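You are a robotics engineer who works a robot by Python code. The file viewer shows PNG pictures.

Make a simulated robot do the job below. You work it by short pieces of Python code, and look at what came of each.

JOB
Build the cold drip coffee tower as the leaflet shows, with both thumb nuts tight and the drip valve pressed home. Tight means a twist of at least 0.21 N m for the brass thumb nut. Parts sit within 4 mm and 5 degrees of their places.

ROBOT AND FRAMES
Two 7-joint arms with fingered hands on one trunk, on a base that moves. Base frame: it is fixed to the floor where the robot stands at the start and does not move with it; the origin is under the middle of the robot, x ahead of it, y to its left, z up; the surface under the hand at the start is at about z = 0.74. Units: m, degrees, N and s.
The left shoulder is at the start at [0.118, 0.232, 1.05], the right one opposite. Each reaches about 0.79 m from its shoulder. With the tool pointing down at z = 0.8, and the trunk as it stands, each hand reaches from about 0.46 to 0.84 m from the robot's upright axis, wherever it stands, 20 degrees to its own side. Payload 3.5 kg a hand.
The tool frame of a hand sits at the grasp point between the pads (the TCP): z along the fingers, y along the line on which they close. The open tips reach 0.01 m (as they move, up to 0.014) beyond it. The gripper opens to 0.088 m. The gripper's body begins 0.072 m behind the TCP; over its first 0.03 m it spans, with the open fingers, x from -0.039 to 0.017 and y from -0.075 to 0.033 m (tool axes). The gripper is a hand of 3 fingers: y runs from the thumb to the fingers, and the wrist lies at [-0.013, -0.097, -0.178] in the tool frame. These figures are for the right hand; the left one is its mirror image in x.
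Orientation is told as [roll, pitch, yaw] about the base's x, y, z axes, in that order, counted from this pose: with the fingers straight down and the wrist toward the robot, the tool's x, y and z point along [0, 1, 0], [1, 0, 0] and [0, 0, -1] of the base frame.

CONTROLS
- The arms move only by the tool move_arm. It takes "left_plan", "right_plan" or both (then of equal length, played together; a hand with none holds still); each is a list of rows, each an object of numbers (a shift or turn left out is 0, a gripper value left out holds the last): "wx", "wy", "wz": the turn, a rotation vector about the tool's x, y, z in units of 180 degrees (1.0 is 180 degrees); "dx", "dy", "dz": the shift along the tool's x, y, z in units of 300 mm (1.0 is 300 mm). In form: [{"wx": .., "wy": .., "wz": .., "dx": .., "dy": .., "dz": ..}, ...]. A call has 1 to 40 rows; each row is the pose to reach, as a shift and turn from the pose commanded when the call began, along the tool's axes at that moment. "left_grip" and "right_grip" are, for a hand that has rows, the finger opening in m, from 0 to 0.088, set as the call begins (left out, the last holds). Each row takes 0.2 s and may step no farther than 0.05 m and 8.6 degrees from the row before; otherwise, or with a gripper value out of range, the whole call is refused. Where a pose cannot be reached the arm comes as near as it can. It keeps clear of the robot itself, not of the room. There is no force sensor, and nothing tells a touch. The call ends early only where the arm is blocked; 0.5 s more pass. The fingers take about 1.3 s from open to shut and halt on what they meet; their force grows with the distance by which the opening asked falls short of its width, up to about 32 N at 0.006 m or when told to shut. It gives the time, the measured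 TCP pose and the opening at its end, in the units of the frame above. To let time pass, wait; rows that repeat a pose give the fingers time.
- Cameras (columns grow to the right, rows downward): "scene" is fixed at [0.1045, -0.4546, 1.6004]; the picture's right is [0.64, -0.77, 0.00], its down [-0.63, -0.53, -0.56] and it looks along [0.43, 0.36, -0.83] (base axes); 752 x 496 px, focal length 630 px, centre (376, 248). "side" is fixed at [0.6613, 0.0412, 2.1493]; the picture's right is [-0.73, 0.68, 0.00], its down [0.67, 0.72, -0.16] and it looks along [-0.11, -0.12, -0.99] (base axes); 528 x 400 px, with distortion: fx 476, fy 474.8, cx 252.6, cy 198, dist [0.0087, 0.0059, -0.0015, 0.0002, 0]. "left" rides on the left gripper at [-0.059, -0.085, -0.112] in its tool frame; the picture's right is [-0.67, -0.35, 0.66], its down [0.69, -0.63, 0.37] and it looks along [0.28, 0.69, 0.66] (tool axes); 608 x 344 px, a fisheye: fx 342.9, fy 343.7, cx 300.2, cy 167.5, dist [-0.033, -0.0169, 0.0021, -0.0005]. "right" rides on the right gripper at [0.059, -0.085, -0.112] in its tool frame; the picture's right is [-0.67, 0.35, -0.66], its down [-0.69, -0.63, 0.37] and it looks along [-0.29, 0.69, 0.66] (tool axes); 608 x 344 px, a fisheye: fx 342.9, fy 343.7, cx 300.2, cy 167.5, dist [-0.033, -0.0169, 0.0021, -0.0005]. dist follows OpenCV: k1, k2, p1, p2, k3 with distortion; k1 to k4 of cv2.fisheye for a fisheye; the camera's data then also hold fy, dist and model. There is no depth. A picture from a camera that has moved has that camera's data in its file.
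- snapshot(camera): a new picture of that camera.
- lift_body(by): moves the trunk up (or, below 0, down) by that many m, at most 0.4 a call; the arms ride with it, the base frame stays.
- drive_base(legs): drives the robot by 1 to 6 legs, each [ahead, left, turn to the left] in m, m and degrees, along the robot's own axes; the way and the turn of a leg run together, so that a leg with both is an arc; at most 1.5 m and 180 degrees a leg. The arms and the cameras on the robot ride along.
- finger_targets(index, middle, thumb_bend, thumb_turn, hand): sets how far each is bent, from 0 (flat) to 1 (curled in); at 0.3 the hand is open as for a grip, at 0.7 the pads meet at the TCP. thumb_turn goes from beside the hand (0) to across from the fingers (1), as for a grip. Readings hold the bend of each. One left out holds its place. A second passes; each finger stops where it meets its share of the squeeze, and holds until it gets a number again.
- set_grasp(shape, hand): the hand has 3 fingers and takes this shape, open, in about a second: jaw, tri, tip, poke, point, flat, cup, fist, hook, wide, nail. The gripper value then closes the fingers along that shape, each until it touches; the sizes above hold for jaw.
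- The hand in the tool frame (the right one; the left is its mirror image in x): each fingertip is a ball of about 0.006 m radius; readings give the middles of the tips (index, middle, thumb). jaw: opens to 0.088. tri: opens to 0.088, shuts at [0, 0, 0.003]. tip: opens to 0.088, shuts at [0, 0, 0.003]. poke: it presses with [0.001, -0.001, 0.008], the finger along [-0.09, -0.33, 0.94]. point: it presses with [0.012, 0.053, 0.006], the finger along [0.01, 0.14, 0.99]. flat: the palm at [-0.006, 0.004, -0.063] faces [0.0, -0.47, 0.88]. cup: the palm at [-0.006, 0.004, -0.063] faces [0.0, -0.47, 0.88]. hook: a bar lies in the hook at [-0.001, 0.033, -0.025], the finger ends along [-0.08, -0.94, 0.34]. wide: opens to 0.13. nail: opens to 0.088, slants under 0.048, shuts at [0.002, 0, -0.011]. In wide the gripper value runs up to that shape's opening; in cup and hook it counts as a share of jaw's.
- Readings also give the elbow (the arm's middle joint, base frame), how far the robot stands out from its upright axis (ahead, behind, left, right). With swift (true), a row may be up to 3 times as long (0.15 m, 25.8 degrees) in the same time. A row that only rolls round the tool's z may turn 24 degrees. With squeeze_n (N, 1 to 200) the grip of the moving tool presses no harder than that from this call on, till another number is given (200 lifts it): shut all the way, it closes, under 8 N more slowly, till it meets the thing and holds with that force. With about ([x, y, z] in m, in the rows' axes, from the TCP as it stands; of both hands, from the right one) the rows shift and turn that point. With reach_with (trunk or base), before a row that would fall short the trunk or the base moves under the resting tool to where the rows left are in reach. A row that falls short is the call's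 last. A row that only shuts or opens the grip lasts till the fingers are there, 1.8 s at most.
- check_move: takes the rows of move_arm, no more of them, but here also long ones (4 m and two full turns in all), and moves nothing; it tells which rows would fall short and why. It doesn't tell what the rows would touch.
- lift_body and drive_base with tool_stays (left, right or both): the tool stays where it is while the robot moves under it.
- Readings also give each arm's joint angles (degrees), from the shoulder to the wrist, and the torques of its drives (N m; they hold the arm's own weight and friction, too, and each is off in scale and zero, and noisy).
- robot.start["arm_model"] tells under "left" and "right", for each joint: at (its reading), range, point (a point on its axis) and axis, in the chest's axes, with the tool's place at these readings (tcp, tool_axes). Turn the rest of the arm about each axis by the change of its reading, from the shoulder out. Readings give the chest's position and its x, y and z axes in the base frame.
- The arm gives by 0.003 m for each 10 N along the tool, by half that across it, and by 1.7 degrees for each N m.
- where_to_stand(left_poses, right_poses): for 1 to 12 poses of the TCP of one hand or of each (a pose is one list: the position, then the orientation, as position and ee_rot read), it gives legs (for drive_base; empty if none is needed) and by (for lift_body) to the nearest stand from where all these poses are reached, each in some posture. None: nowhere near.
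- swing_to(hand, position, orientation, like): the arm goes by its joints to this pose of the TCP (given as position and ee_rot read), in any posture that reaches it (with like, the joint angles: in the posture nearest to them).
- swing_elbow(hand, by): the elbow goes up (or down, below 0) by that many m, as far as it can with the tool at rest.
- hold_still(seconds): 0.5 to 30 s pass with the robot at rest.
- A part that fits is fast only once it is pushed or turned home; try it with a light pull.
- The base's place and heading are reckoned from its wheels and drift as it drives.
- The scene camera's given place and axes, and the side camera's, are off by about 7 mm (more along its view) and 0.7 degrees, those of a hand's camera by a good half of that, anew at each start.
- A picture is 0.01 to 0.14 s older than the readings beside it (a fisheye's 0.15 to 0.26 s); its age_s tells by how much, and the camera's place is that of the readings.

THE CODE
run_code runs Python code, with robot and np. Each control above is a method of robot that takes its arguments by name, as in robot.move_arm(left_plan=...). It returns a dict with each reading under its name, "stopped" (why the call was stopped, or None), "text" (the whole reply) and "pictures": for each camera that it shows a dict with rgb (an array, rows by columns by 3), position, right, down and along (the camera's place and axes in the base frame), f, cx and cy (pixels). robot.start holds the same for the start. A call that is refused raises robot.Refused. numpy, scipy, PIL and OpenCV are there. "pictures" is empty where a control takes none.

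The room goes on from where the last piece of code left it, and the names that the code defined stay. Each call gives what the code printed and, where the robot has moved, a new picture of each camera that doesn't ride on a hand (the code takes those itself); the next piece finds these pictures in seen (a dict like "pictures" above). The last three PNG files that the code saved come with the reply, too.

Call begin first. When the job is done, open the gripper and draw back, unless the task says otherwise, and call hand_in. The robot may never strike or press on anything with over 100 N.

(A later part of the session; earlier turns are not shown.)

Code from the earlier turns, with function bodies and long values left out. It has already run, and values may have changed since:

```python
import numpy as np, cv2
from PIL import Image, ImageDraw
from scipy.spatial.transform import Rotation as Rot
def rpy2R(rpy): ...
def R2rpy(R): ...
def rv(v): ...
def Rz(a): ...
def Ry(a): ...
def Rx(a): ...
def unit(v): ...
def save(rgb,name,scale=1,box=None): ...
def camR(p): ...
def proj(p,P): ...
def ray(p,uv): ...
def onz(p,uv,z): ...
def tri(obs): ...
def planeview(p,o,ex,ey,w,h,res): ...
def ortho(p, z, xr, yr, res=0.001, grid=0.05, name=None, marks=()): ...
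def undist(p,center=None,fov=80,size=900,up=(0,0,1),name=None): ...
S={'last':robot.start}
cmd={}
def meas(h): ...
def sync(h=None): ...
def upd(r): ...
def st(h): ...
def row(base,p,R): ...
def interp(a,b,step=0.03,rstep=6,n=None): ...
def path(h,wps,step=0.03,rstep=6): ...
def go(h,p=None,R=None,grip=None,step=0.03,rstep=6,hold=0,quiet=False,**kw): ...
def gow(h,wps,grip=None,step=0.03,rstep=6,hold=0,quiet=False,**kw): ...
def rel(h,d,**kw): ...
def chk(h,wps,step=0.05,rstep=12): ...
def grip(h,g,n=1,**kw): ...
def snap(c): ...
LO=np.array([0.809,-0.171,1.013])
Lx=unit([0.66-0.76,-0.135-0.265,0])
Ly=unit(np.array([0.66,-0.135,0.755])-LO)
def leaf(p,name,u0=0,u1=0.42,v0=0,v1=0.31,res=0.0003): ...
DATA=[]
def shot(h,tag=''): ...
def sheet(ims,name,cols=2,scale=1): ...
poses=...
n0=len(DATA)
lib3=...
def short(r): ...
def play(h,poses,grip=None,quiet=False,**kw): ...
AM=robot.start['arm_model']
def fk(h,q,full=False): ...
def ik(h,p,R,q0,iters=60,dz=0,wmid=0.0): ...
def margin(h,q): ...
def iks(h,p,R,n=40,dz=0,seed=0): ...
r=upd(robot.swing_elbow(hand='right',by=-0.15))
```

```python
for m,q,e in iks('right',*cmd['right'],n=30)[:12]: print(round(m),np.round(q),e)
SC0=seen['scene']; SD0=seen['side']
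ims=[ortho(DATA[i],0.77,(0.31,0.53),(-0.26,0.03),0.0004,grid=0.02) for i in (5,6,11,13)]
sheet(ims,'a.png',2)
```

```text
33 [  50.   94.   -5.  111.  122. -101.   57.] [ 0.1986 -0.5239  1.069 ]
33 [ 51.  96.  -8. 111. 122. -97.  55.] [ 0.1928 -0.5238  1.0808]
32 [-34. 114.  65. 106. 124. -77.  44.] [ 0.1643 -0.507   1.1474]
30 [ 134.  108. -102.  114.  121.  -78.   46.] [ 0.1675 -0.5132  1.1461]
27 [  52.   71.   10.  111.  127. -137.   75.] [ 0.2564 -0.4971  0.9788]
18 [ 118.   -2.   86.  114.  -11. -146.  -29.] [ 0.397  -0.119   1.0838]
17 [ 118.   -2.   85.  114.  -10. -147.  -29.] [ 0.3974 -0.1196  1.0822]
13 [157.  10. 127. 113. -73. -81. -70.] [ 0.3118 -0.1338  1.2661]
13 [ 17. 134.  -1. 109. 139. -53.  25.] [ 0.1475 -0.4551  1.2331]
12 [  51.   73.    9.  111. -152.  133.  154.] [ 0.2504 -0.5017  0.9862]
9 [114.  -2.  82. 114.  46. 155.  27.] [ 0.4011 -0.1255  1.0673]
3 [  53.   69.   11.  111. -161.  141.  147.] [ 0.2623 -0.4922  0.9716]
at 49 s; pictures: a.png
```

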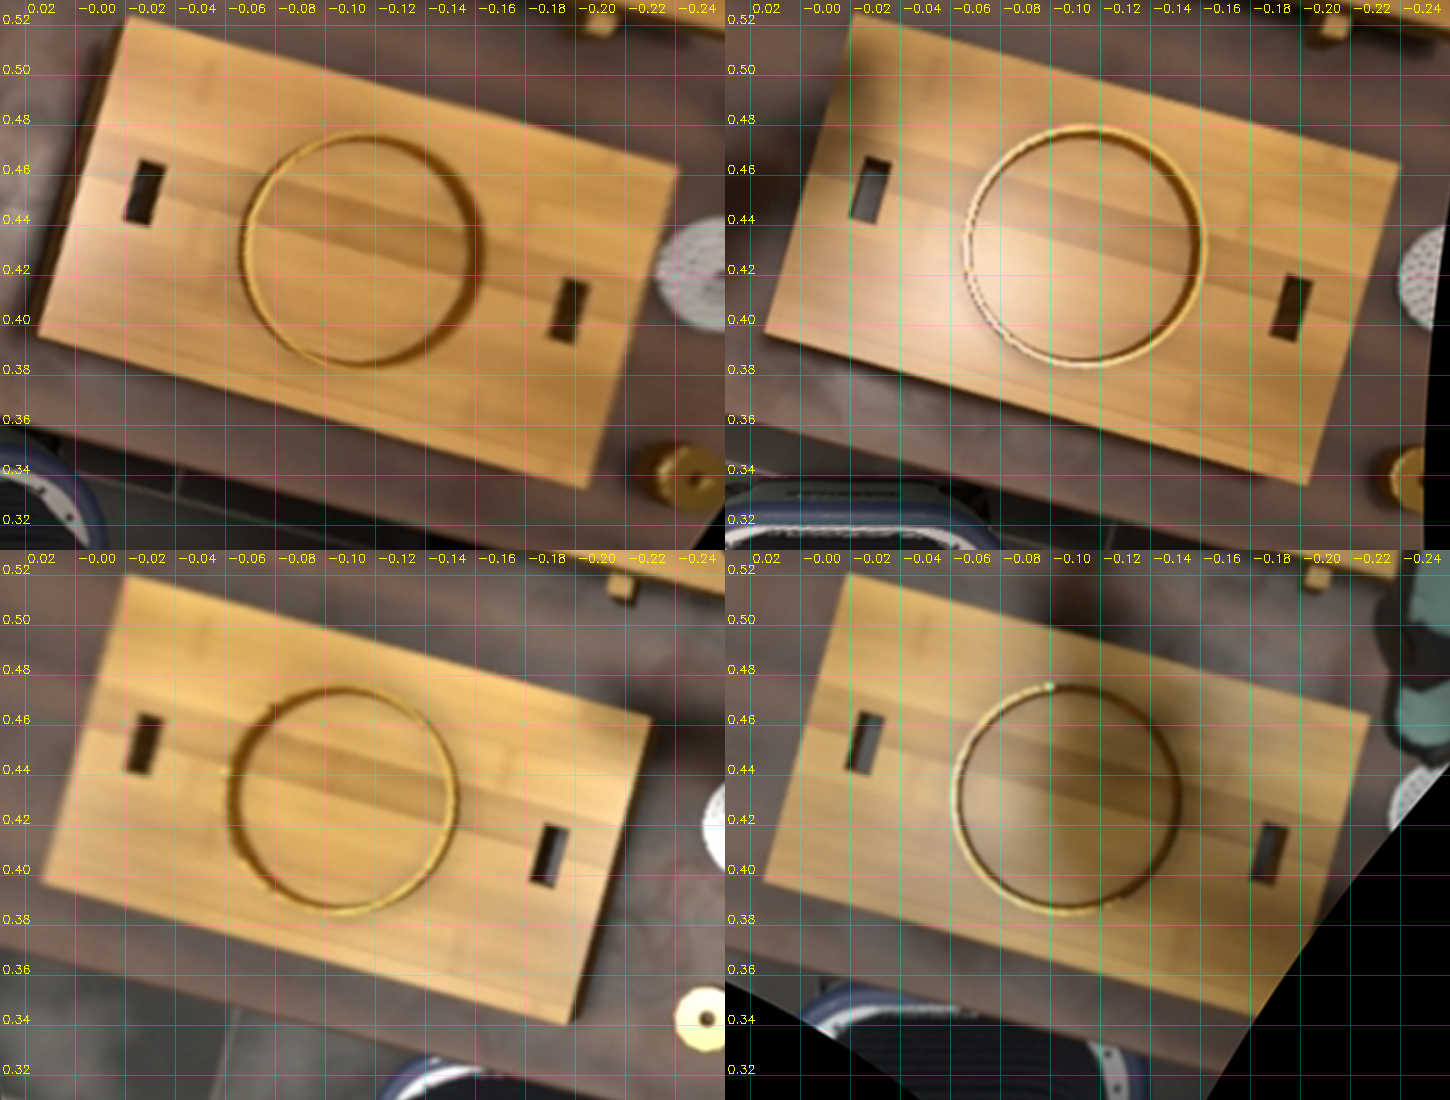

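```python
lib4=r'''
from scipy.optimize import least_squares
from scipy.sparse import lil_matrix
MASK={}
m=np.zeros((344,608),np.uint8); cv2.fillPoly(m,[np.array([(0,180),(70,115),(150,85),(200,88),(300,135),(300,170),(280,190),(250,190),(290,260),(390,325),(390,344),(0,344)])],1); MASK['left']=m
m=np.zeros((344,608),np.uint8); cv2.fillPoly(m,[np.array([(608,135),(540,140),(450,98),(400,95),(298,143),(298,170),(320,195),(340,195),(300,262),(212,320),(212,344),(608,344)])],1); MASK['right']=m
def visible(p,P,b=3):
    uv=proj(p,P).reshape(-1,2); H,W=p['rgb'].shape[:2]
    ok=(uv[:,0]>b)&(uv[:,0]<W-b-1)&(uv[:,1]>b)&(uv[:,1]<H-b-1)
    if p.get('hand'):
        i=np.clip(uv.astype(int),0,[W-1,H-1]); ok&=MASK[p['hand']][i[:,1],i[:,0]]==0
    return ok
def gray(p):
    if 'g' not in p: p['g']=np.log(p['rgb'].astype(np.float32)@np.array([0.45,0.45,0.1],np.float32)+25)
    return p['g']
def patch(p,X,ex,ey,n,res):
    a=(np.arange(2*n+1)-n)*res; A,B=np.meshgrid(a,a)
    uv=proj(p,X+A[...,None]*ex+B[...,None]*ey).astype(np.float32)
    return cv2.remap(gray(p),uv[...,0],uv[...,1],cv2.INTER_CUBIC)
def ncc(pt,pi,X,ex,ey,half,srch,res=0.0005):
    n=int(half/res); s=int(srch/res)
    T=patch(pt,X,ex,ey,n,res); I=patch(pi,X,ex,ey,n+s,res)
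    c=cv2.matchTemplate(I,T,cv2.TM_CCOEFF_NORMED); _,v,_,(i,j)=cv2.minMaxLoc(c)
    if i in(0,2*s) or j in (0,2*s): return None,0,0
    g=np.array([c[j,i+1]-c[j,i-1],c[j+1,i]-c[j-1,i]])/2
    Hs=np.array([[c[j,i+1]+c[j,i-1]-2*v,(c[j+1,i+1]+c[j-1,i-1]-c[j+1,i-1]-c[j-1,i+1])/4],[0,c[j+1,i]+c[j-1,i]-2*v]]); Hs[1,0]=Hs[0,1]
    ev=np.linalg.eigvalsh(-Hs)
    if ev[0]<=1e-4: return None,0,0
    d=-np.linalg.solve(Hs,g)
    if np.abs(d).max()>1.5: return None,0,0
    return X+(i-s+d[0])*res*ex+(j-s+d[1])*res*ey, v, ev[0]/ev[1]
def withpose(p,pos,Rc):
    q=dict(p); q['position']=np.array(pos); q['right'],q['down'],q['along']=Rc; return q
def adj(p,x):
    # x: rotation vector and shift in camera axes
    Rc=camR(p); return withpose(p,p['position']+Rc.T@x[3:6],Rot.from_rotvec(x[:3]).as_matrix().T@Rc)
'''
open('lib4.py','w').write(lib4); exec(lib4)
for d in DATA: gray(d)
IM=DATA[:15]+[SC0]; gray(SC0)
EX,EY=np.array([0,-1.,0]),np.array([-1.,0,0])
seeds=[]
def addseeds(i,o,ex,ey,w,h,N):
    p=IM[i]; res=0.001; im=planeview(p,o,ex,ey,w,h,res); g=cv2.GaussianBlur(cv2.cvtColor(im,cv2.COLOR_RGB2GRAY),(0,0),1.0)
    c=cv2.goodFeaturesToTrack(g,400,0.01,8,blockSize=7)
    k=0
    for u,v in c[:,0]:
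        X=np.array(o)+(u+.5)*res*ex+(v+.5)*res*ey
        cs=X+0.012*np.array([ex+ey,ex-ey,-ex+ey,-ex-ey])
        if not visible(p,cs).all() or np.linalg.norm(X-p['position'])>0.42: continue
        if ex is EX:
            xp=X[0]*np.cos(np.radians(14))-X[1]*np.sin(np.radians(14)); 
            if xp<0.345 or xp>0.68 or np.hypot(X[0]-0.47,X[1]-0.11)<0.08: continue
        if any(np.linalg.norm(X-s['X'])<0.006 for s in seeds): continue
        seeds.append(dict(X=X,ex=ex,ey=ey,ref=i)); k+=1
        if k>=N: break
for i in [6,10,13,1,2,0,9,3,5,8,11,14,7,4,12]:
    addseeds(i,np.array([0.75,0.36,0.765]),EX,EY,0.8,0.48,40)
    addseeds(i,LO-Lx*0.415+Ly*0.03,Lx,Ly,0.41,0.26,25)
print(len(seeds))
def match(cams,srch,thr=0.85,half=0.007):
    obs=[]
    for k,s in enumerate(seeds):
        X,ex,ey=s['X'],s['ex'],s['ey']; o=[(k,s['ref'],proj(cams[s['ref']],X))]
        cs=X+0.010*np.array([ex+ey,ex-ey,-ex+ey,-ex-ey]); nrm=np.cross(ey,ex)
        for i,p in enumerate(cams):
            if i==s['ref'] or not visible(p,cs).all(): continue
            dv=p['position']-X
            if p.get('hand') and np.linalg.norm(dv)**2/abs(dv@nrm)>0.75: continue
            Y,v,rat=ncc(cams[s['ref']],p,X,ex,ey,half,srch)
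            if Y is not None and v>thr and rat>0.12: o.append((k,i,proj(p,Y)))
        if len(o)>=3: obs+=o
    return obs
obs=match(IM,0.016,0.88,0.009); print(len(obs),len(set(o[0] for o in obs)),np.bincount([o[1] for o in obs]))
```

```text
Traceback (most recent call last):
  File "code13", line 60, in <module>
    addseeds(i,LO-Lx*0.415+Ly*0.03,Lx,Ly,0.41,0.26,25)
    ~~~~~~~~^^^^^^^^^^^^^^^^^^^^^^^^^^^^^^^^^^^^^^^^^^
  File "code13", line 48, in addseeds
    for u,v in c[:,0]:
               ~^^^^^
TypeError: 'NoneType' object is not subscriptable
at 49 s; pictures: none, as the robot has not moved
```

```python
seeds=[]
def addseeds(i,o,ex,ey,w,h,N):
    p=IM[i]; res=0.001; im=planeview(p,o,ex,ey,w,h,res); g=cv2.GaussianBlur(cv2.cvtColor(im,cv2.COLOR_RGB2GRAY),(0,0),1.0)
    c=cv2.goodFeaturesToTrack(g,600,0.005,8,blockSize=7)
    if c is None: return
    k=0
    for u,v in c[:,0]:
        X=np.array(o)+(u+.5)*res*ex+(v+.5)*res*ey
        cs=X+0.012*np.array([ex+ey,ex-ey,-ex+ey,-ex-ey])
        if not visible(p,cs).all() or np.linalg.norm(X-p['position'])>0.42: continue
        if ex is EX:
            xp=X[0]*np.cos(np.radians(14))-X[1]*np.sin(np.radians(14)); 
            if xp<0.36 or xp>0.67 or np.hypot(X[0]-0.47,X[1]-0.11)<0.08: continue
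        if any(np.linalg.norm(X-s['X'])<0.006 for s in seeds): continue
        seeds.append(dict(X=X,ex=ex,ey=ey,ref=i)); k+=1
        if k>=N: break
for i in [6,10,13,1,2,0,9,3,5,8,11,14,7,4,12]:
    addseeds(i,np.array([0.75,0.36,0.765]),EX,EY,0.8,0.48,40)
    addseeds(i,LO-Lx*0.415+Ly*0.03,Lx,Ly,0.41,0.26,25)
print(len(seeds))
def match(cams,srch,thr=0.85,half=0.007):
    obs=[]
    for k,s in enumerate(seeds):
        X,ex,ey=s['X'],s['ex'],s['ey']; o=[(k,s['ref'],proj(cams[s['ref']],X))]
        cs=X+0.010*np.array([ex+ey,ex-ey,-ex+ey,-ex-ey]); nrm=np.cross(ey,ex)
        if not visible(cams[s['ref']],cs).all(): continue
        for i,p in enumerate(cams):
            if i==s['ref'] or not visible(p,cs).all(): continue
            dv=p['position']-X
            if p.get('hand') and np.linalg.norm(dv)**2/abs(dv@nrm)>0.75: continue
            Y,v,rat=ncc(cams[s['ref']],p,X,ex,ey,half,srch)
            if Y is not None and v>thr and rat>0.12: o.append((k,i,proj(p,Y)))
        if len(o)>=3: obs+=o
    return obs
obs=match(IM,0.016,0.88,0.009); print(len(obs),len(set(o[0] for o in obs)),np.bincount([o[1] for o in obs]))
import scipy.sparse as sp, scipy.sparse.linalg as spl
def mkcams(IM,mount,xi):
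    return [adj(adj(p,xi[i]),mount[p['hand']]) if p.get('hand') else adj(p,xi[i]) for i,p in enumerate(IM)]
def BA(IM,obs,mount,xi,iters=12,sp_=0.0007,sr=0.12,c0=1.0):
    ks=sorted(set(o[0] for o in obs)); km={k:j for j,k in enumerate(ks)}
    X=np.array([seeds[k]['X'] for k in ks]); ok=np.array([km[o[0]] for o in obs]); oi=np.array([o[1] for o in obs]); uv=np.array([o[2] for o in obs])
    n=len(IM); N=12+6*n+3*len(ks); mount={k:v.copy() for k,v in mount.items()}; xi=xi.copy()
    for it in range(iters):
        cams=mkcams(IM,mount,xi); rows=[];cols=[];vals=[]; res=np.zeros((len(obs),2)); c=max(c0,6*0.6**it)
        for i,p in enumerate(cams):
            s=np.where(oi==i)[0]
            if not len(s): continue
            P=X[ok[s]]; u0=proj(p,P); e=u0-uv[s]; res[s]=e
            w=(1/np.sqrt(1+(np.linalg.norm(e,axis=1)/c)**2))/0.5
            def put(col,d):
                for a in (0,1): rows.append(2*s+a); cols.append(col+0*s); vals.append(d[:,a]*w)
            for j in range(6):
                dx=np.zeros(6); dx[j]=1e-5; d=(proj(adj(p,dx),P)-u0)/1e-5
                put(12+6*i+j,d)
                if p.get('hand'): put((0 if p['hand']=='left' else 6)+j,d)
            for j in range(3):
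                put(12+6*n+3*ok[s]+j,(proj(p,P+1e-5*np.eye(3)[j])-u0)/1e-5)
        w=(1/np.sqrt(1+(np.linalg.norm(res,axis=1)/c)**2))/0.5
        J=sp.csr_matrix((np.concatenate(vals),(np.concatenate(rows),np.concatenate(cols))),shape=(2*len(obs),N))
        sig=np.r_[[np.radians(0.5)]*3,[0.005]*3,[np.radians(0.5)]*3,[0.005]*3]
        for p in IM: sig=np.r_[sig,([np.radians(sr)]*3+[sp_]*3) if p.get('hand') else ([np.radians(1)]*3+[0.012]*3)]
        x0=np.r_[mount['left'],mount['right'],xi.ravel(),np.zeros(3*len(ks))]; sig=np.r_[sig,[0.05]*(3*len(ks))]
        H=(J.T@J+sp.diags(1/sig**2)).tocsc(); g=J.T@(res*w[:,None]).ravel()+x0/sig**2
        d=-spl.spsolve(H,g); mount['left']+=d[:6]; mount['right']+=d[6:12]; xi+=d[12:12+6*n].reshape(n,6); X+=d[12+6*n:].reshape(-1,3)
    for k,j in km.items(): seeds[k]['X']=X[j]
    e=np.linalg.norm(res,axis=1); print('median px',np.median(e),'frac<1',(e<1).mean())
    cov=np.linalg.inv(H.toarray())[:12,:12]; sd=np.sqrt(np.diag(cov))
    for j,h in enumerate(['left','right']): print(h,'rot',np.degrees(mount[h][:3]),'mm',mount[h][3:]*1000,'sd',np.degrees(sd[6*j:6*j+3]).round(2),(sd[6*j+3:6*j+6]*1000).round(2))
    return mount,xi,e
mount={'left':np.zeros(6),'right':np.zeros(6)}; xi=np.zeros((len(IM),6))
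mount,xi,e=BA(IM,obs,mount,xi)
obs=match(mkcams(IM,mount,xi),0.004,0.88,0.006); print(len(obs),np.bincount([o[1] for o in obs]))
mount,xi,e=BA(IM,obs,mount,xi,c0=0.5)
print(np.c_[np.degrees(xi[:,:3]),xi[:,3:]*1000].round(2))
```

```text
581
1104 250 [111  82  65  63  46  35  49  68  41  48  69  57  24  98  89 159]
median px 0.19102352587868598 frac<1 0.9429347826086957
left rot [-0.6235  0.3645 -0.0726] mm [ 0.6003  0.8633 10.5957] sd [0.11 0.11 0.1 ] [1.4  0.93 1.42]
right rot [-0.2206  0.0538  0.019 ] mm [ 2.3366 -0.1571 -1.3238] sd [0.11 0.1  0.1 ] [1.29 0.94 1.48]
1056 [ 93  81  62  56  44  48  47  68  34  42  57  61  30  95  92 146]
median px 0.17884777773230637 frac<1 0.9583333333333334
left rot [-0.6664  0.4289 -0.0687] mm [ 0.3086  0.4539 10.7363] sd [0.11 0.11 0.1 ] [1.43 0.94 1.45]
right rot [-0.1906  0.0995  0.0593] mm [ 1.8731  0.201  -1.1657] sd [0.11 0.11 0.1 ] [1.32 0.94 1.51]
[[-0.02 -0.    0.   -0.04 -0.09  0.58]
 [ 0.11  0.01  0.02 -0.19 -0.39 -0.35]
 [-0.1   0.08  0.04  0.33  0.87 -0.62]
 [-0.06 -0.08  0.07 -0.48  0.35  0.13]
 [ 0.06  0.05 -0.02  0.37 -0.45  0.58]
 [ 0.03 -0.04 -0.09 -0.32 -0.24  0.37]
 [-0.06  0.02 -0.03  0.33 -0.04 -0.49]
 [ 0.02  0.08 -0.01  0.44 -0.23  0.12]
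 [ 0.05  0.01 -0.01  0.43  0.02 -0.32]
 [-0.02 -0.12  0.02 -0.8  -0.04 -0.11]
 [-0.04 -0.07 -0.03 -0.69  0.41  0.16]
 [-0.01 -0.01 -0.01  0.08  0.01 -0.4 ]
 [-0.09  0.09  0.02  0.71  0.34  0.56]
 [ 0.05  0.06  0.01  0.24 -0.72  0.45]
 [ 0.03 -0.04  0.02 -0.38  0.2  -0.49]
 [-0.23  0.3  -0.54 -2.54 -7.4   9.23]]
at 49 s; pictures: none, as the robot has not moved
```

```python
CAMS=mkcams(IM,mount,xi); XSC=xi[-1].copy()
def cal(p,h=None):
    h=h or p.get('hand')
    return adj(p,mount[h]) if h in('left','right') else adj(p,XSC)
NOM={}
for h in ['left','right']:
    ds=[d for d in DATA if d['hand']==h]
    Rm=Rot.from_matrix([d['tR'].T@camR(d).T for d in ds]).mean().as_matrix(); pm=np.mean([d['tR'].T@(d['position']-d['tp']) for d in ds],0)
    print(h,pm,Rm.T.round(4)); NOM[h]=(pm,Rm)
def toolfrom(p):
    pm,Rm=NOM[p['hand']]; R=camR(p).T@Rm.T; return p['position']-R@pm,R
for i,d in enumerate(DATA[:15]):
    a,Ra=toolfrom(adj(d,xi[i])); b,Rb=toolfrom(d)
    print(d['hand'],'read-true',((d['tp']-a)*1000).round(1),np.degrees(Rot.from_matrix(d['tR']@Ra.T).as_rotvec()).round(2),'cam-true',((b-a)*1000).round(1),'cmd-true',((d['cp']-a)*1000).round(1),np.degrees(Rot.from_matrix(d['cR']@Ra.T).as_rotvec()).round(2))
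def draw(p,lines=(),pts=(),scale=3,box=None,col=(255,0,0)):
    H,W=p['rgb'].shape[:2]; box=box or (0,0,W,H)
    im=cv2.resize(p['rgb'][box[1]:box[3],box[0]:box[2]],None,fx=scale,fy=scale,interpolation=cv2.INTER_CUBIC)
    f=lambda P:((proj(p,P)-np.array(box[:2])+0.5)*scale-0.5)
    for L in lines:
        cv2.polylines(im,[np.round(np.clip(f(np.array(L)),-1e4,1e4)*16).astype(np.int32)],False,col,1,cv2.LINE_AA,4)
    for P in pts:
        u=f(np.array(P)); cv2.drawMarker(im,(int(round(u[0])),int(round(u[1]))),(0,255,0),cv2.MARKER_CROSS,12,1)
    return im
def circ(c,r,n=(0,0,1),N=60):
    n=unit(n); a=unit(np.cross(n,[1,0.1,0.01])); b=np.cross(n,a); t=np.linspace(0,2*np.pi,N+1)[:,None]
    return np.array(c)+r*(np.cos(t)*a+np.sin(t)*b)
ims=[]
for d,box in [(DATA[6],(200,100,420,344)),(DATA[9],(190,100,410,344))]:
    tp,tR=toolfrom(d); c=cal(d); T=[tp+tR@t for t in d['tips']]
    ims.append(draw(c,[circ(t,0.006,t-c['position']) for t in T],T,3,box))
sheet(ims,'a.png')
```

```text
left [-0.0585 -0.085  -0.1117] [[-0.6705 -0.3484  0.6549]
 [ 0.6851 -0.6295  0.3666]
 [ 0.2845  0.6945  0.6608]]
right [ 0.0595 -0.0856 -0.1115] [[-0.6696  0.3488 -0.6557]
 [-0.6857 -0.6296  0.3653]
 [-0.2854  0.6942  0.6607]]
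left read-true [ 0.4  0.9 -0.6] [-0.06  0.07 -0.02] cam-true [-0.4 -0.1  0.4] cmd-true [ 2.1  0.5 -1.2] [-0.01 -0.14  0.07]
left read-true [ 0.2 -0.8  1.2] [0.08 0.07 0.05] cam-true [-0.3  0.5 -0.4] cmd-true [-0.2 -1.3 -0.1] [0.13 0.26 0.25]
left read-true [-1.  -0.5 -0.1] [-0.08 -0.08  0.02] cam-true [ 1.1 -0.9 -0.2] cmd-true [ 1.7 -2.8 -1.8] [ 0.02  0.1  -0.08]
left read-true [ 0.2  0.9 -0.9] [-0.12 -0.02 -0.01] cam-true [-0.9 -0.2 -0.1] cmd-true [ 1.3 -1.2 -1. ] [-0.    0.31  0.04]
left read-true [ 0.  -0.8 -0.1] [0.08 0.04 0.01] cam-true [0.7 0.6 0.4] cmd-true [-2.6 -2.2 -2.5] [ 0.18  0.14 -0.18]
left read-true [ 1.4 -0.3  0.2] [ 0.07 -0.01  0.02] cam-true [-0.3  0.5  0. ] cmd-true [-1.2 -0.2 -1.6] [ 0.17  0.02 -0.08]
left read-true [-1.1 -0.7  0.3] [-0.02 -0.12 -0.12] cam-true [ 0.6 -0.1 -0.2] cmd-true [-2.3 -0.9 -0.5] [0.2  0.09 0.08]
right read-true [ 0.   0.1 -0.3] [-0.09  0.07  0.13] cam-true [-0.6  0.3 -0.3] cmd-true [ 1.5 -0.8 -4. ] [-0.09  0.27  0.03]
right read-true [-0.2  0.3  0.7] [-0.04 -0.14  0.03] cam-true [-0.1  0.2 -0.5] cmd-true [ 1.9 -1.8 -1.5] [ 0.2   0.01 -0.11]
right read-true [-0.4  0.   0.9] [-0.18 -0.19  0.05] cam-true [ 0.7 -0.8  0.4] cmd-true [-1.   0.8 -2.6] [-0.08 -0.19  0.11]
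right read-true [ 1.3  0.6 -1.1] [ 0.01  0.02 -0.12] cam-true [0.7 0.2 0.7] cmd-true [ 2.4 -2.2 -3.2] [ 0.11 -0.15  0.28]
right read-true [-0.3 -0.5 -0.5] [ 0.03  0.05 -0.  ] cam-true [ 0.1  0.2 -0.3] cmd-true [ 2.1 -1.7 -1.9] [-0.05  0.1   0.1 ]
right read-true [0.5 0.5 0.6] [0.06 0.19 0.01] cam-true [-1.2  0.3  0.2] cmd-true [ 0.9 -1.4 -1.1] [-0.03  0.24  0.11]
right read-true [-0.8  0.3 -0.3] [-0.08  0.13 -0.  ] cam-true [-1.  -0.4  0.1] cmd-true [ 4.8 -2.3  0.2] [-1.42  0.55 -4.77]
right read-true [ 0.  -0.6 -0. ] [ 0.03  0.06 -0.03] cam-true [ 0.6 -0.3 -0.1] cmd-true [ 85.4 -42.5  14.6] [ -2.97 -11.39 -36.97]
at 49 s; pictures: a.png
```

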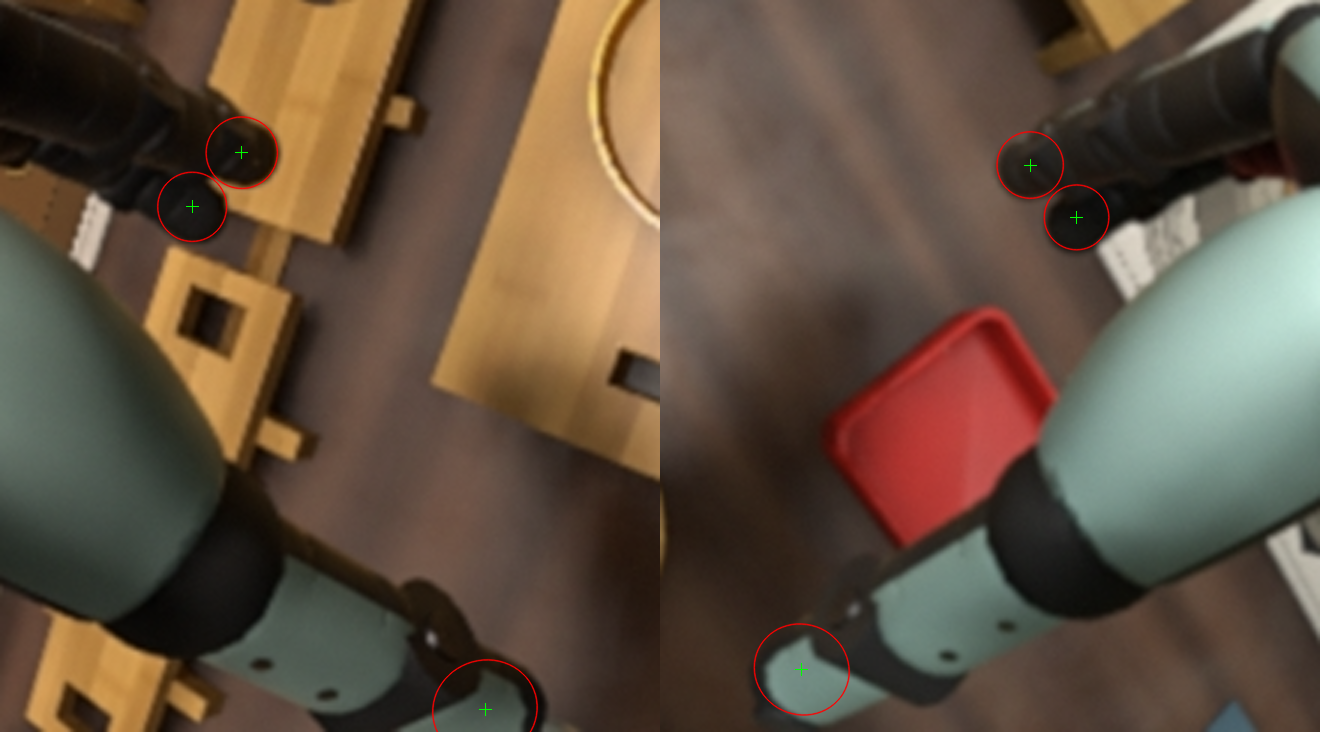

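```python
ks=sorted(set(o[0] for o in obs))
im=ortho(CAMS[15],0.77,(0.28,0.78),(-0.45,0.38),0.0006,grid=0.05)
for k in ks:
    s=seeds[k]
    if s['ex'] is EX:
        X=s['X']; u,v=int((0.38-X[1])/0.0006),int((0.78-X[0])/0.0006)
        cv2.circle(im,(u,v),2,(255,0,0),-1); cv2.putText(im,'%.1f'%((X[2]-0.7)*1000),(u+2,v),0,0.38,(255,255,255),1,cv2.LINE_AA)
Image.fromarray(im).save('a.png')
```

```text
at 49 s; pictures: a.png
```

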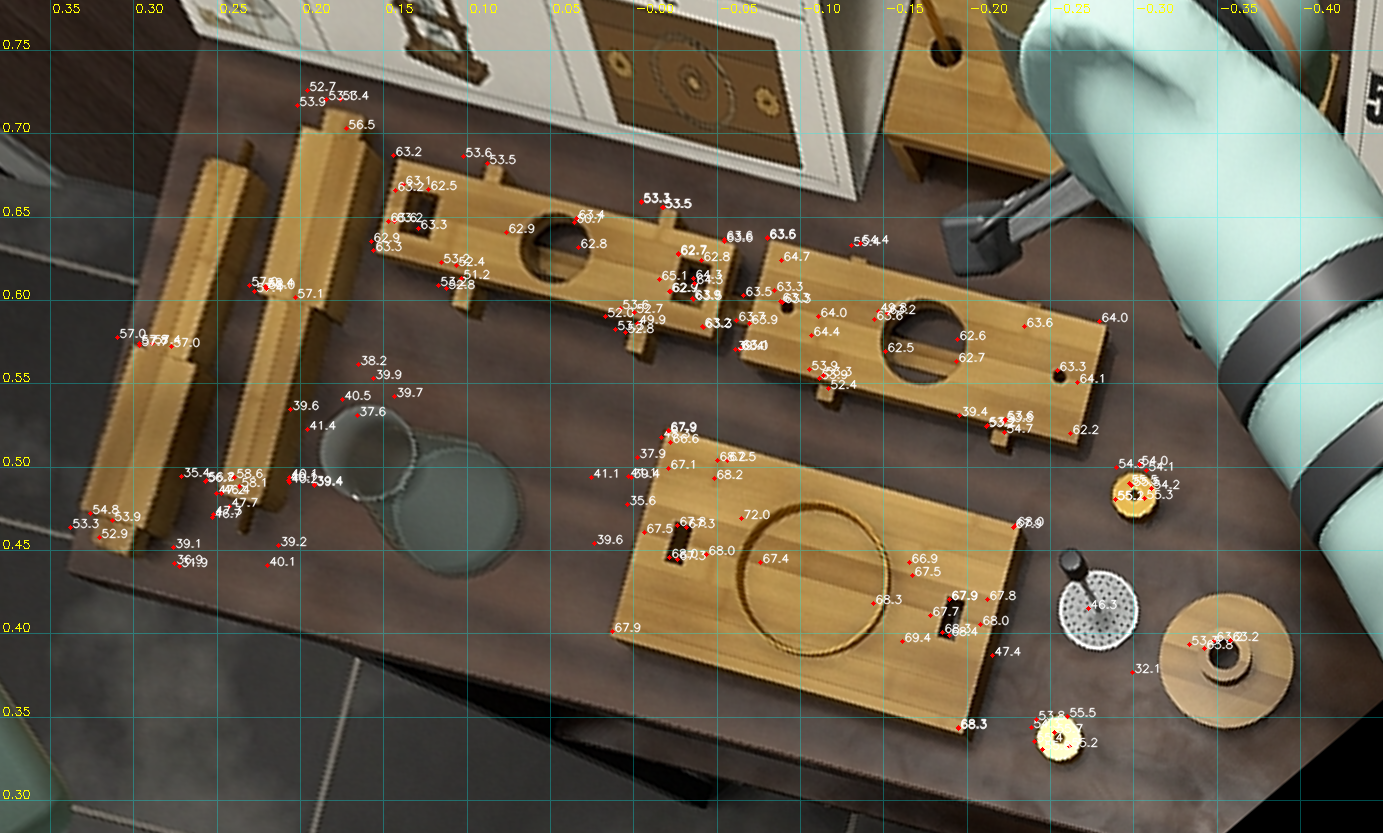

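```python
def gridim(im,u0,v0,du,dv,res,grid):
    # pixel (i,j) has coords u0+du*(i+.5)*res, v0+dv*(j+.5)*res
    im=im.copy(); ov=im.copy(); H,W=im.shape[:2]; txt=[]
    us=sorted([u0,u0+du*W*res]); vs=sorted([v0,v0+dv*H*res])
    for u in np.arange(np.ceil(us[0]/grid)*grid,us[1],grid):
        i=int(round((u-u0)/du/res-.5)); cv2.line(ov,(i,0),(i,H),(0,255,255),1); txt.append(('%d'%round(u*1000),(i+2,11)))
    for v in np.arange(np.ceil(vs[0]/grid)*grid,vs[1],grid):
        j=int(round((v-v0)/dv/res-.5)); cv2.line(ov,(0,j),(W,j),(0,255,255),1); txt.append(('%d'%round(v*1000),(2,j-2)))
    im=cv2.addWeighted(im,0.72,ov,0.28,0)
    for t,o in txt: cv2.putText(im,t,o,0,0.36,(255,255,0),1,cv2.LINE_AA)
    return im
def oview(p,c,yaw,hx,hy,res=0.0003,grid=0.01):
    ax=Rz(yaw)[:,0]; ay=Rz(yaw)[:,1]
    im=planeview(p,np.array(c)+ax*hx+ay*hy,-ay,-ax,2*hy,2*hx,res)
    return gridim(im,hy,hx,-1,-1,res,grid) if grid else im
def vview(p,c,hw,z0,z1,res=0.0003,grid=0.01,n=None):
    d=np.array(c[:2])-p['position'][:2] if n is None else np.array(n[:2]); d=unit([d[0],d[1],0]); r=np.cross(d,[0,0,1])
    im=planeview(p,np.array([c[0],c[1],z1])-r*hw,r,[0,0,-1],2*hw,z1-z0,res)
    return gridim(im,-hw,z1,1,-1,res,grid) if grid else im
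BC=np.array([0.432,-0.1075,0.768]); BY=-15.7
sheet([oview(CAMS[i],BC,BY,0.075,0.12,0.00033) for i in (6,11,13,15)],'a.png')
sheet([oview(CAMS[i],[0.634,-0.003,0.7632],-14,0.04,0.12,0.00033) for i in (0,14,13,15)]+[oview(CAMS[i],[0.576,-0.173,0.7635],-14,0.045,0.12,0.00033) for i in (6,7,10,15)],'b.png')
sheet([oview(CAMS[i],[0.58,0.24,0.7575],-16-90,0.08,0.15,0.0004) for i in (1,2,3,15)],'c.png')
```

```text
at 49 s; pictures: a.png, b.png, c.png
```

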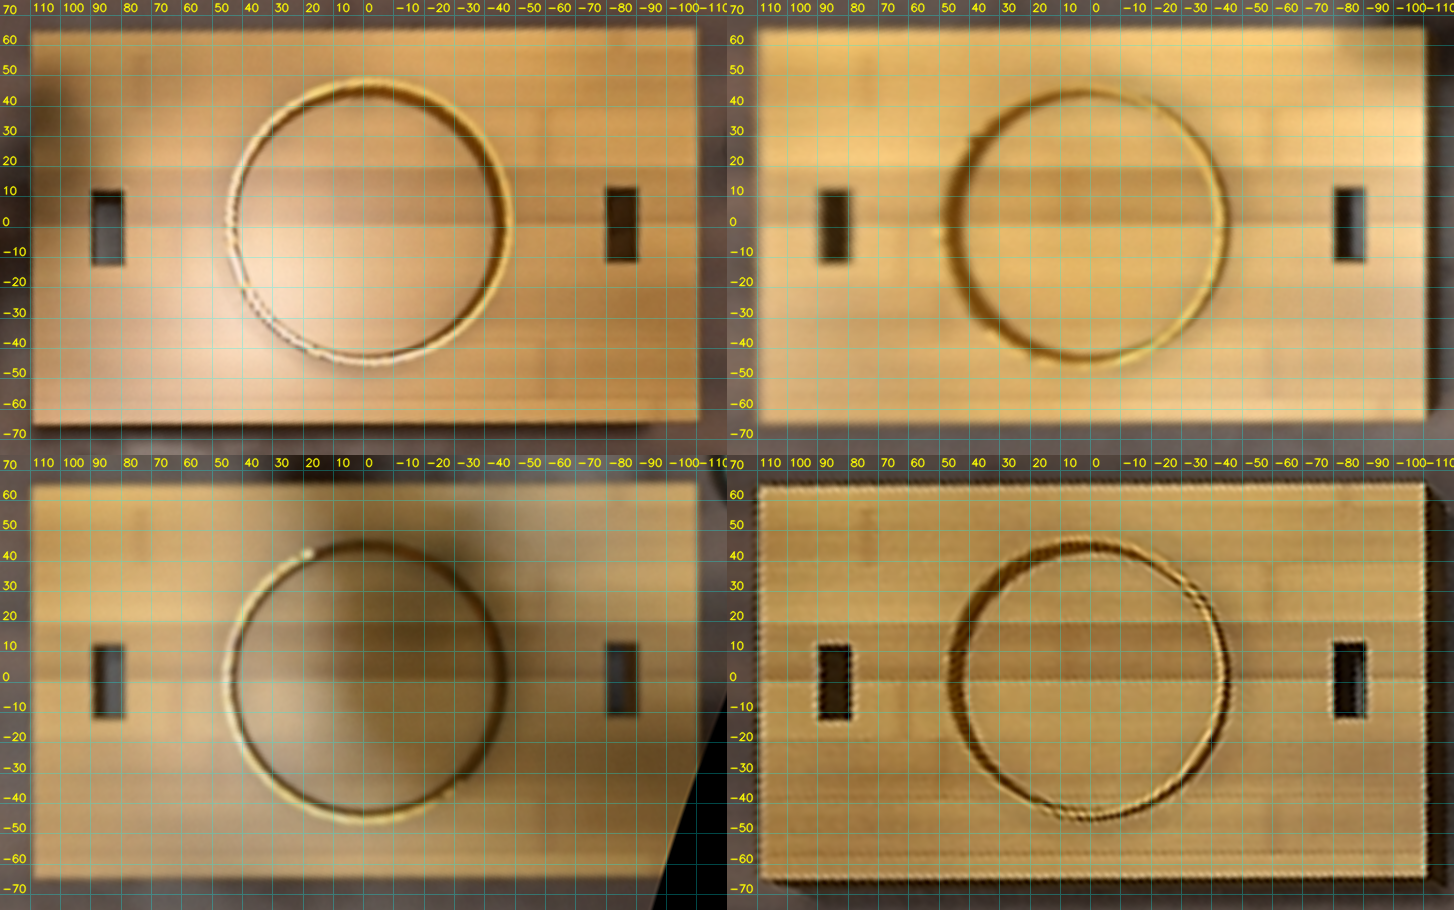

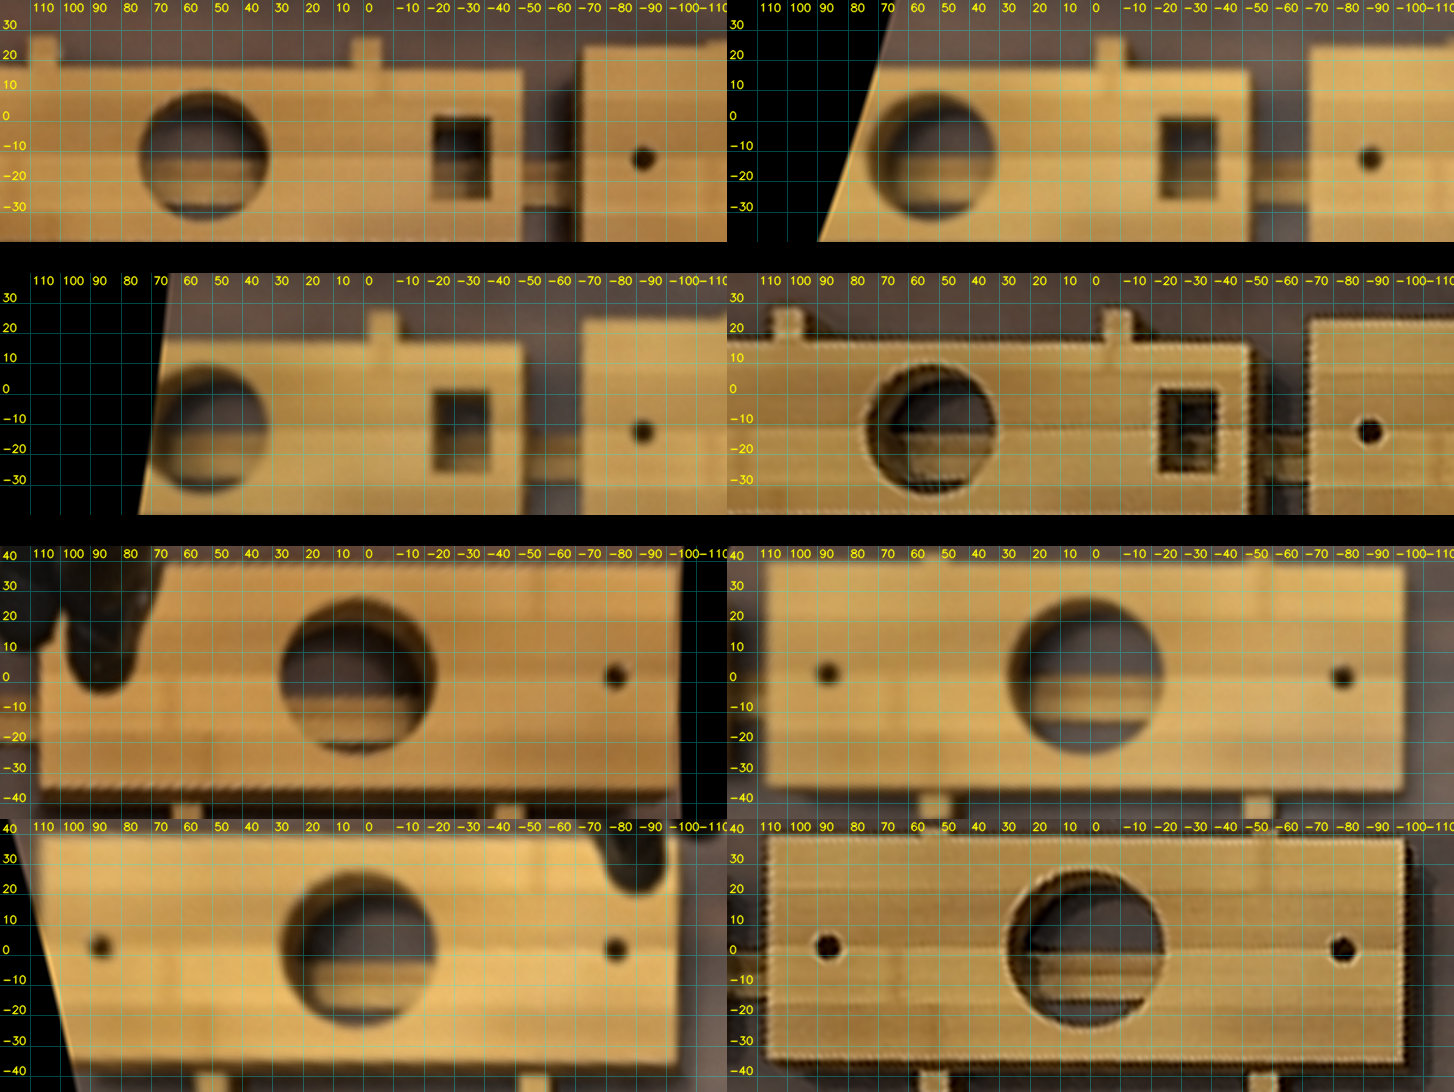

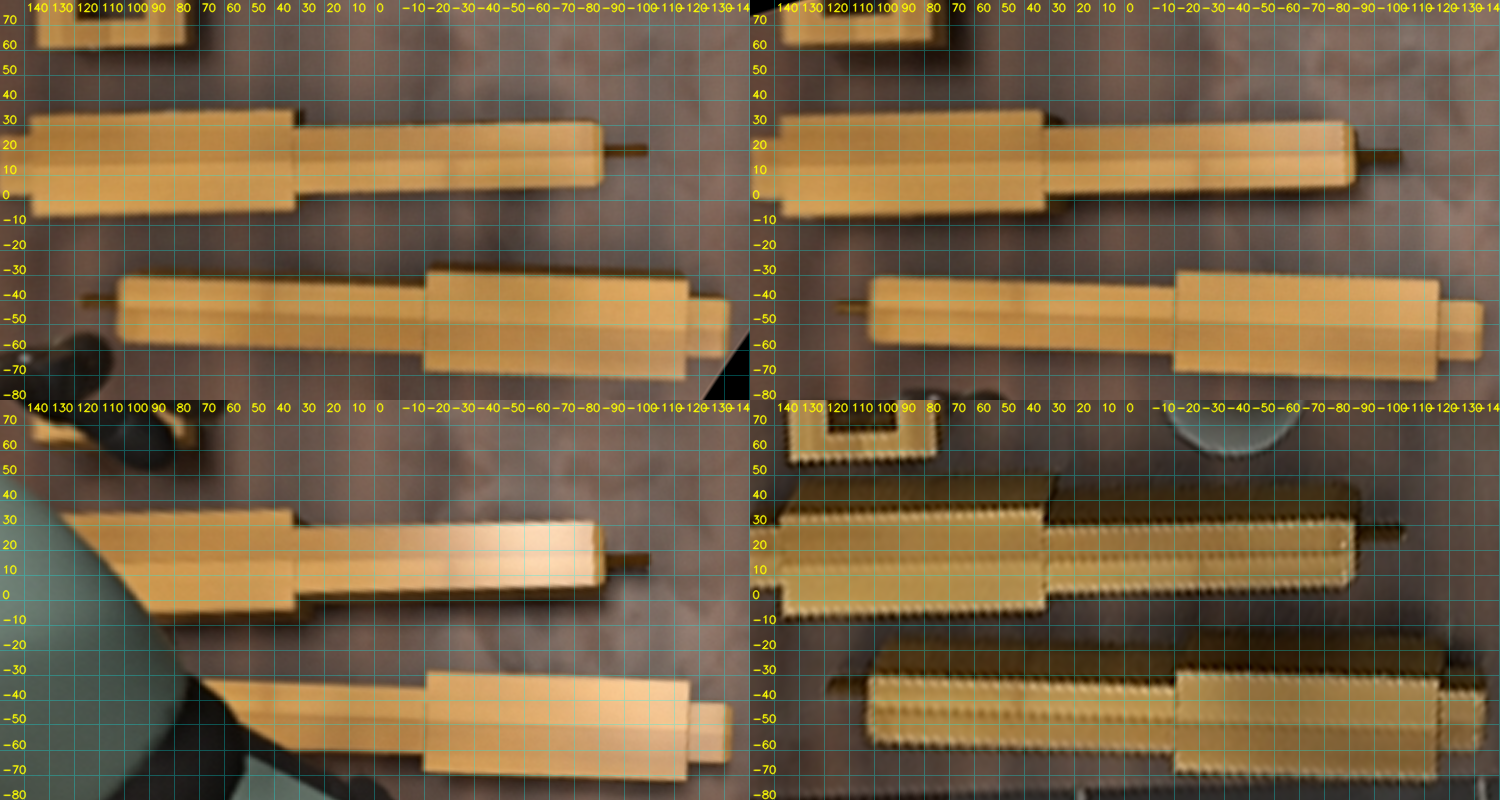

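```python
XSD=np.zeros(6)
ims=[]
cc=np.array([0.474,0.111,0.74])
for i,zs in [(1,0.83),(3,0.83),(4,0.83),(12,0.83),(15,0.83)]:
    ims.append(oview(CAMS[i],[cc[0]-0.005,cc[1],zs],0,0.05,0.05,0.0003))
for i in (1,3,4,12,15):
    ims.append(oview(CAMS[i],[cc[0]-0.005,cc[1],0.745],0,0.05,0.05,0.0003))
sheet(ims,'a.png',5)
ims=[]
for i in (7,8,9,15):
    ims.append(undist(CAMS[i],[0.70,-0.29,0.84],50 if i<15 else 18,700))
sheet(ims,'b.png',2)
```

```text
at 49 s; pictures: a.png, b.png
```

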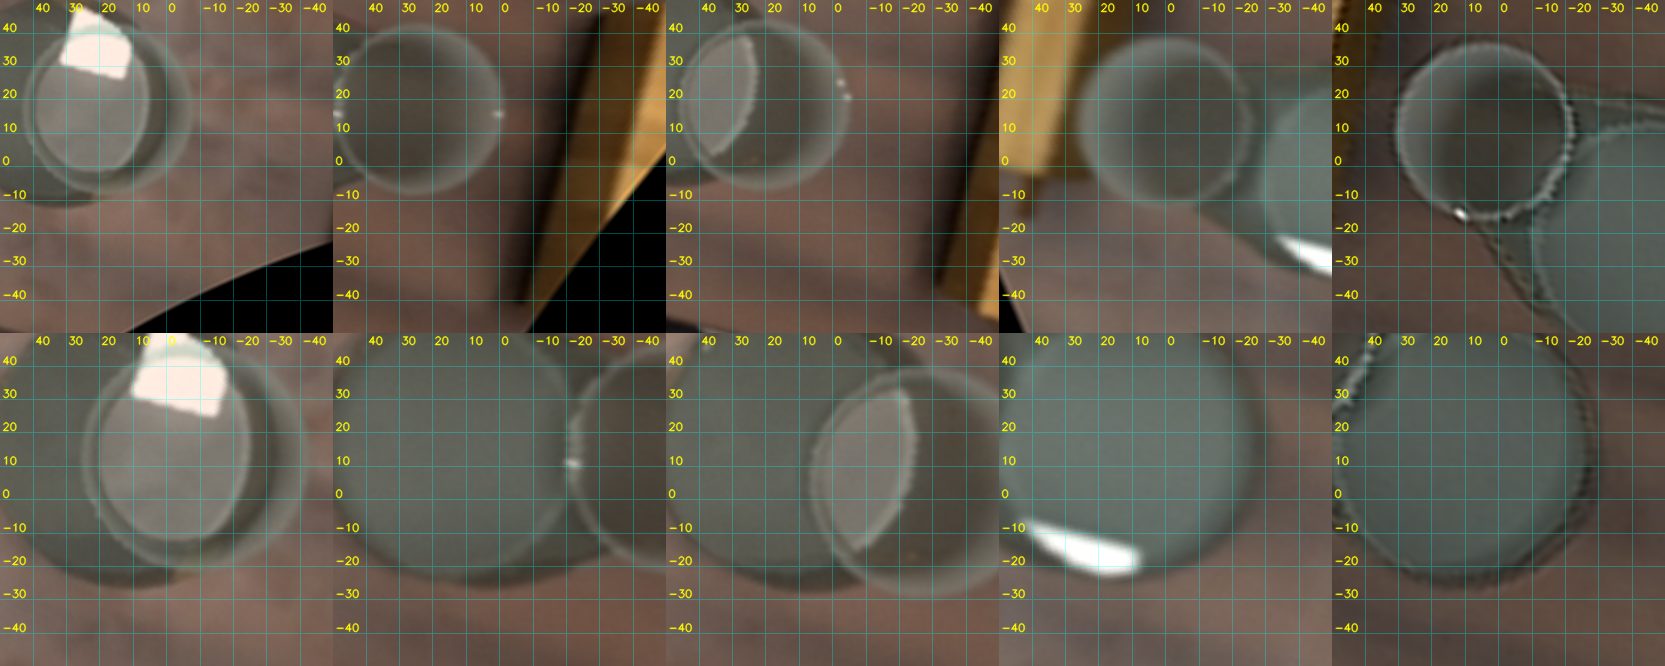

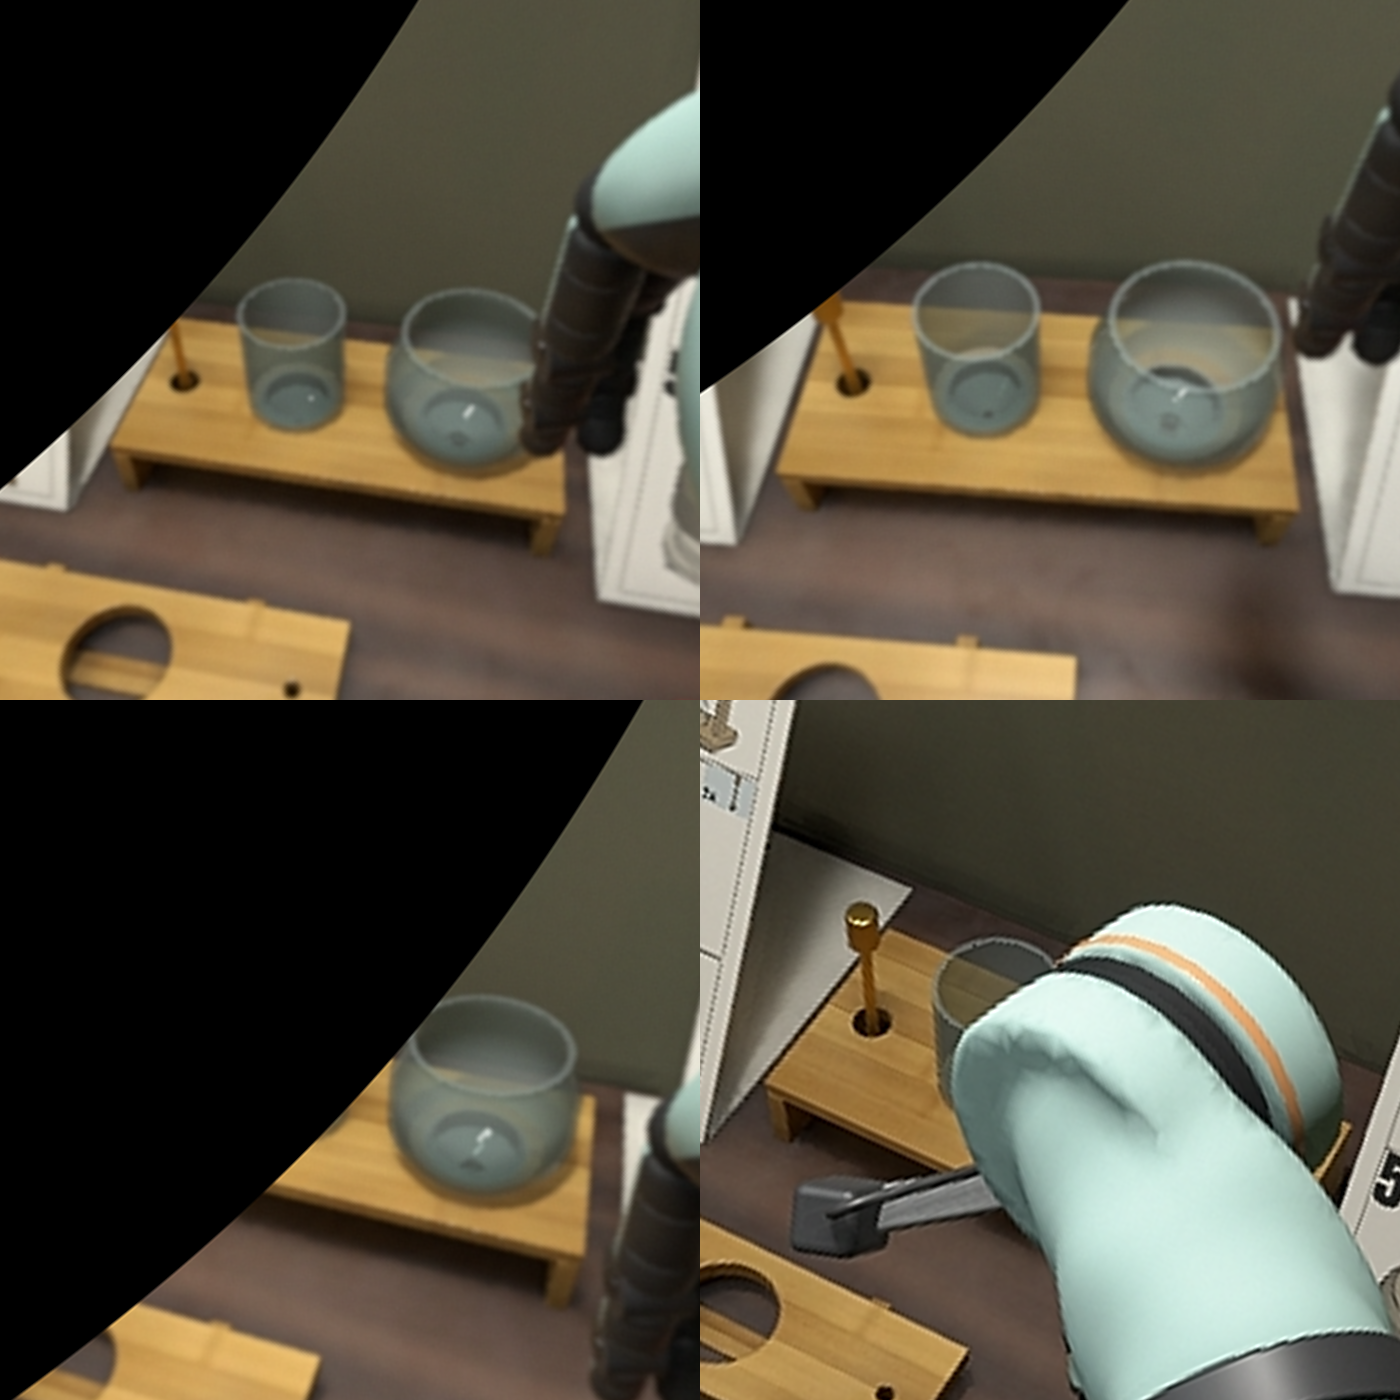

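```python
def trio(lst,c,yaw=0):
    o=[]
    for p,a,b in lst:
        P=np.array(c)+Rz(yaw)@np.array([a,b,0])/1000; o.append((p,proj(p,P)))
    return tri(o)
X,e=trio([(CAMS[1],17.5,17.5),(CAMS[3],17,25),(CAMS[4],18,21),(CAMS[12],13.5,0),(CAMS[15],10.5,4.5)],[0.469,0.111,0.83]); print(X,e)
CAR=X
ims=[]
for i in (3,4,12,15):
    ims.append(draw(CAMS[i],[circ(X,0.026),circ([X[0],X[1],0.74],0.038),circ([X[0],X[1],0.755],0.040),circ([X[0],X[1],0.805],0.022)],[],6 if i<15 else 8,tuple(np.clip(np.r_[proj(CAMS[i],X-[0,0,0.04])-(60 if i<15 else 45),proj(CAMS[i],X-[0,0,0.04])+(60 if i<15 else 45)],0,None).astype(int))))
sheet(ims,'a.png')
sheet([vview(CAMS[i],X,0.06,0.72,0.86) for i in (3,4,12,15)],'b.png',4)
```

```text
[0.4856 0.1245 0.8174] [array([0.3, 0.1]), array([-0.1,  0.4]), array([-0.8,  0.1]), array([-0.6, -0.4]), array([0.1, 0. ])]
at 49 s; pictures: a.png, b.png
```

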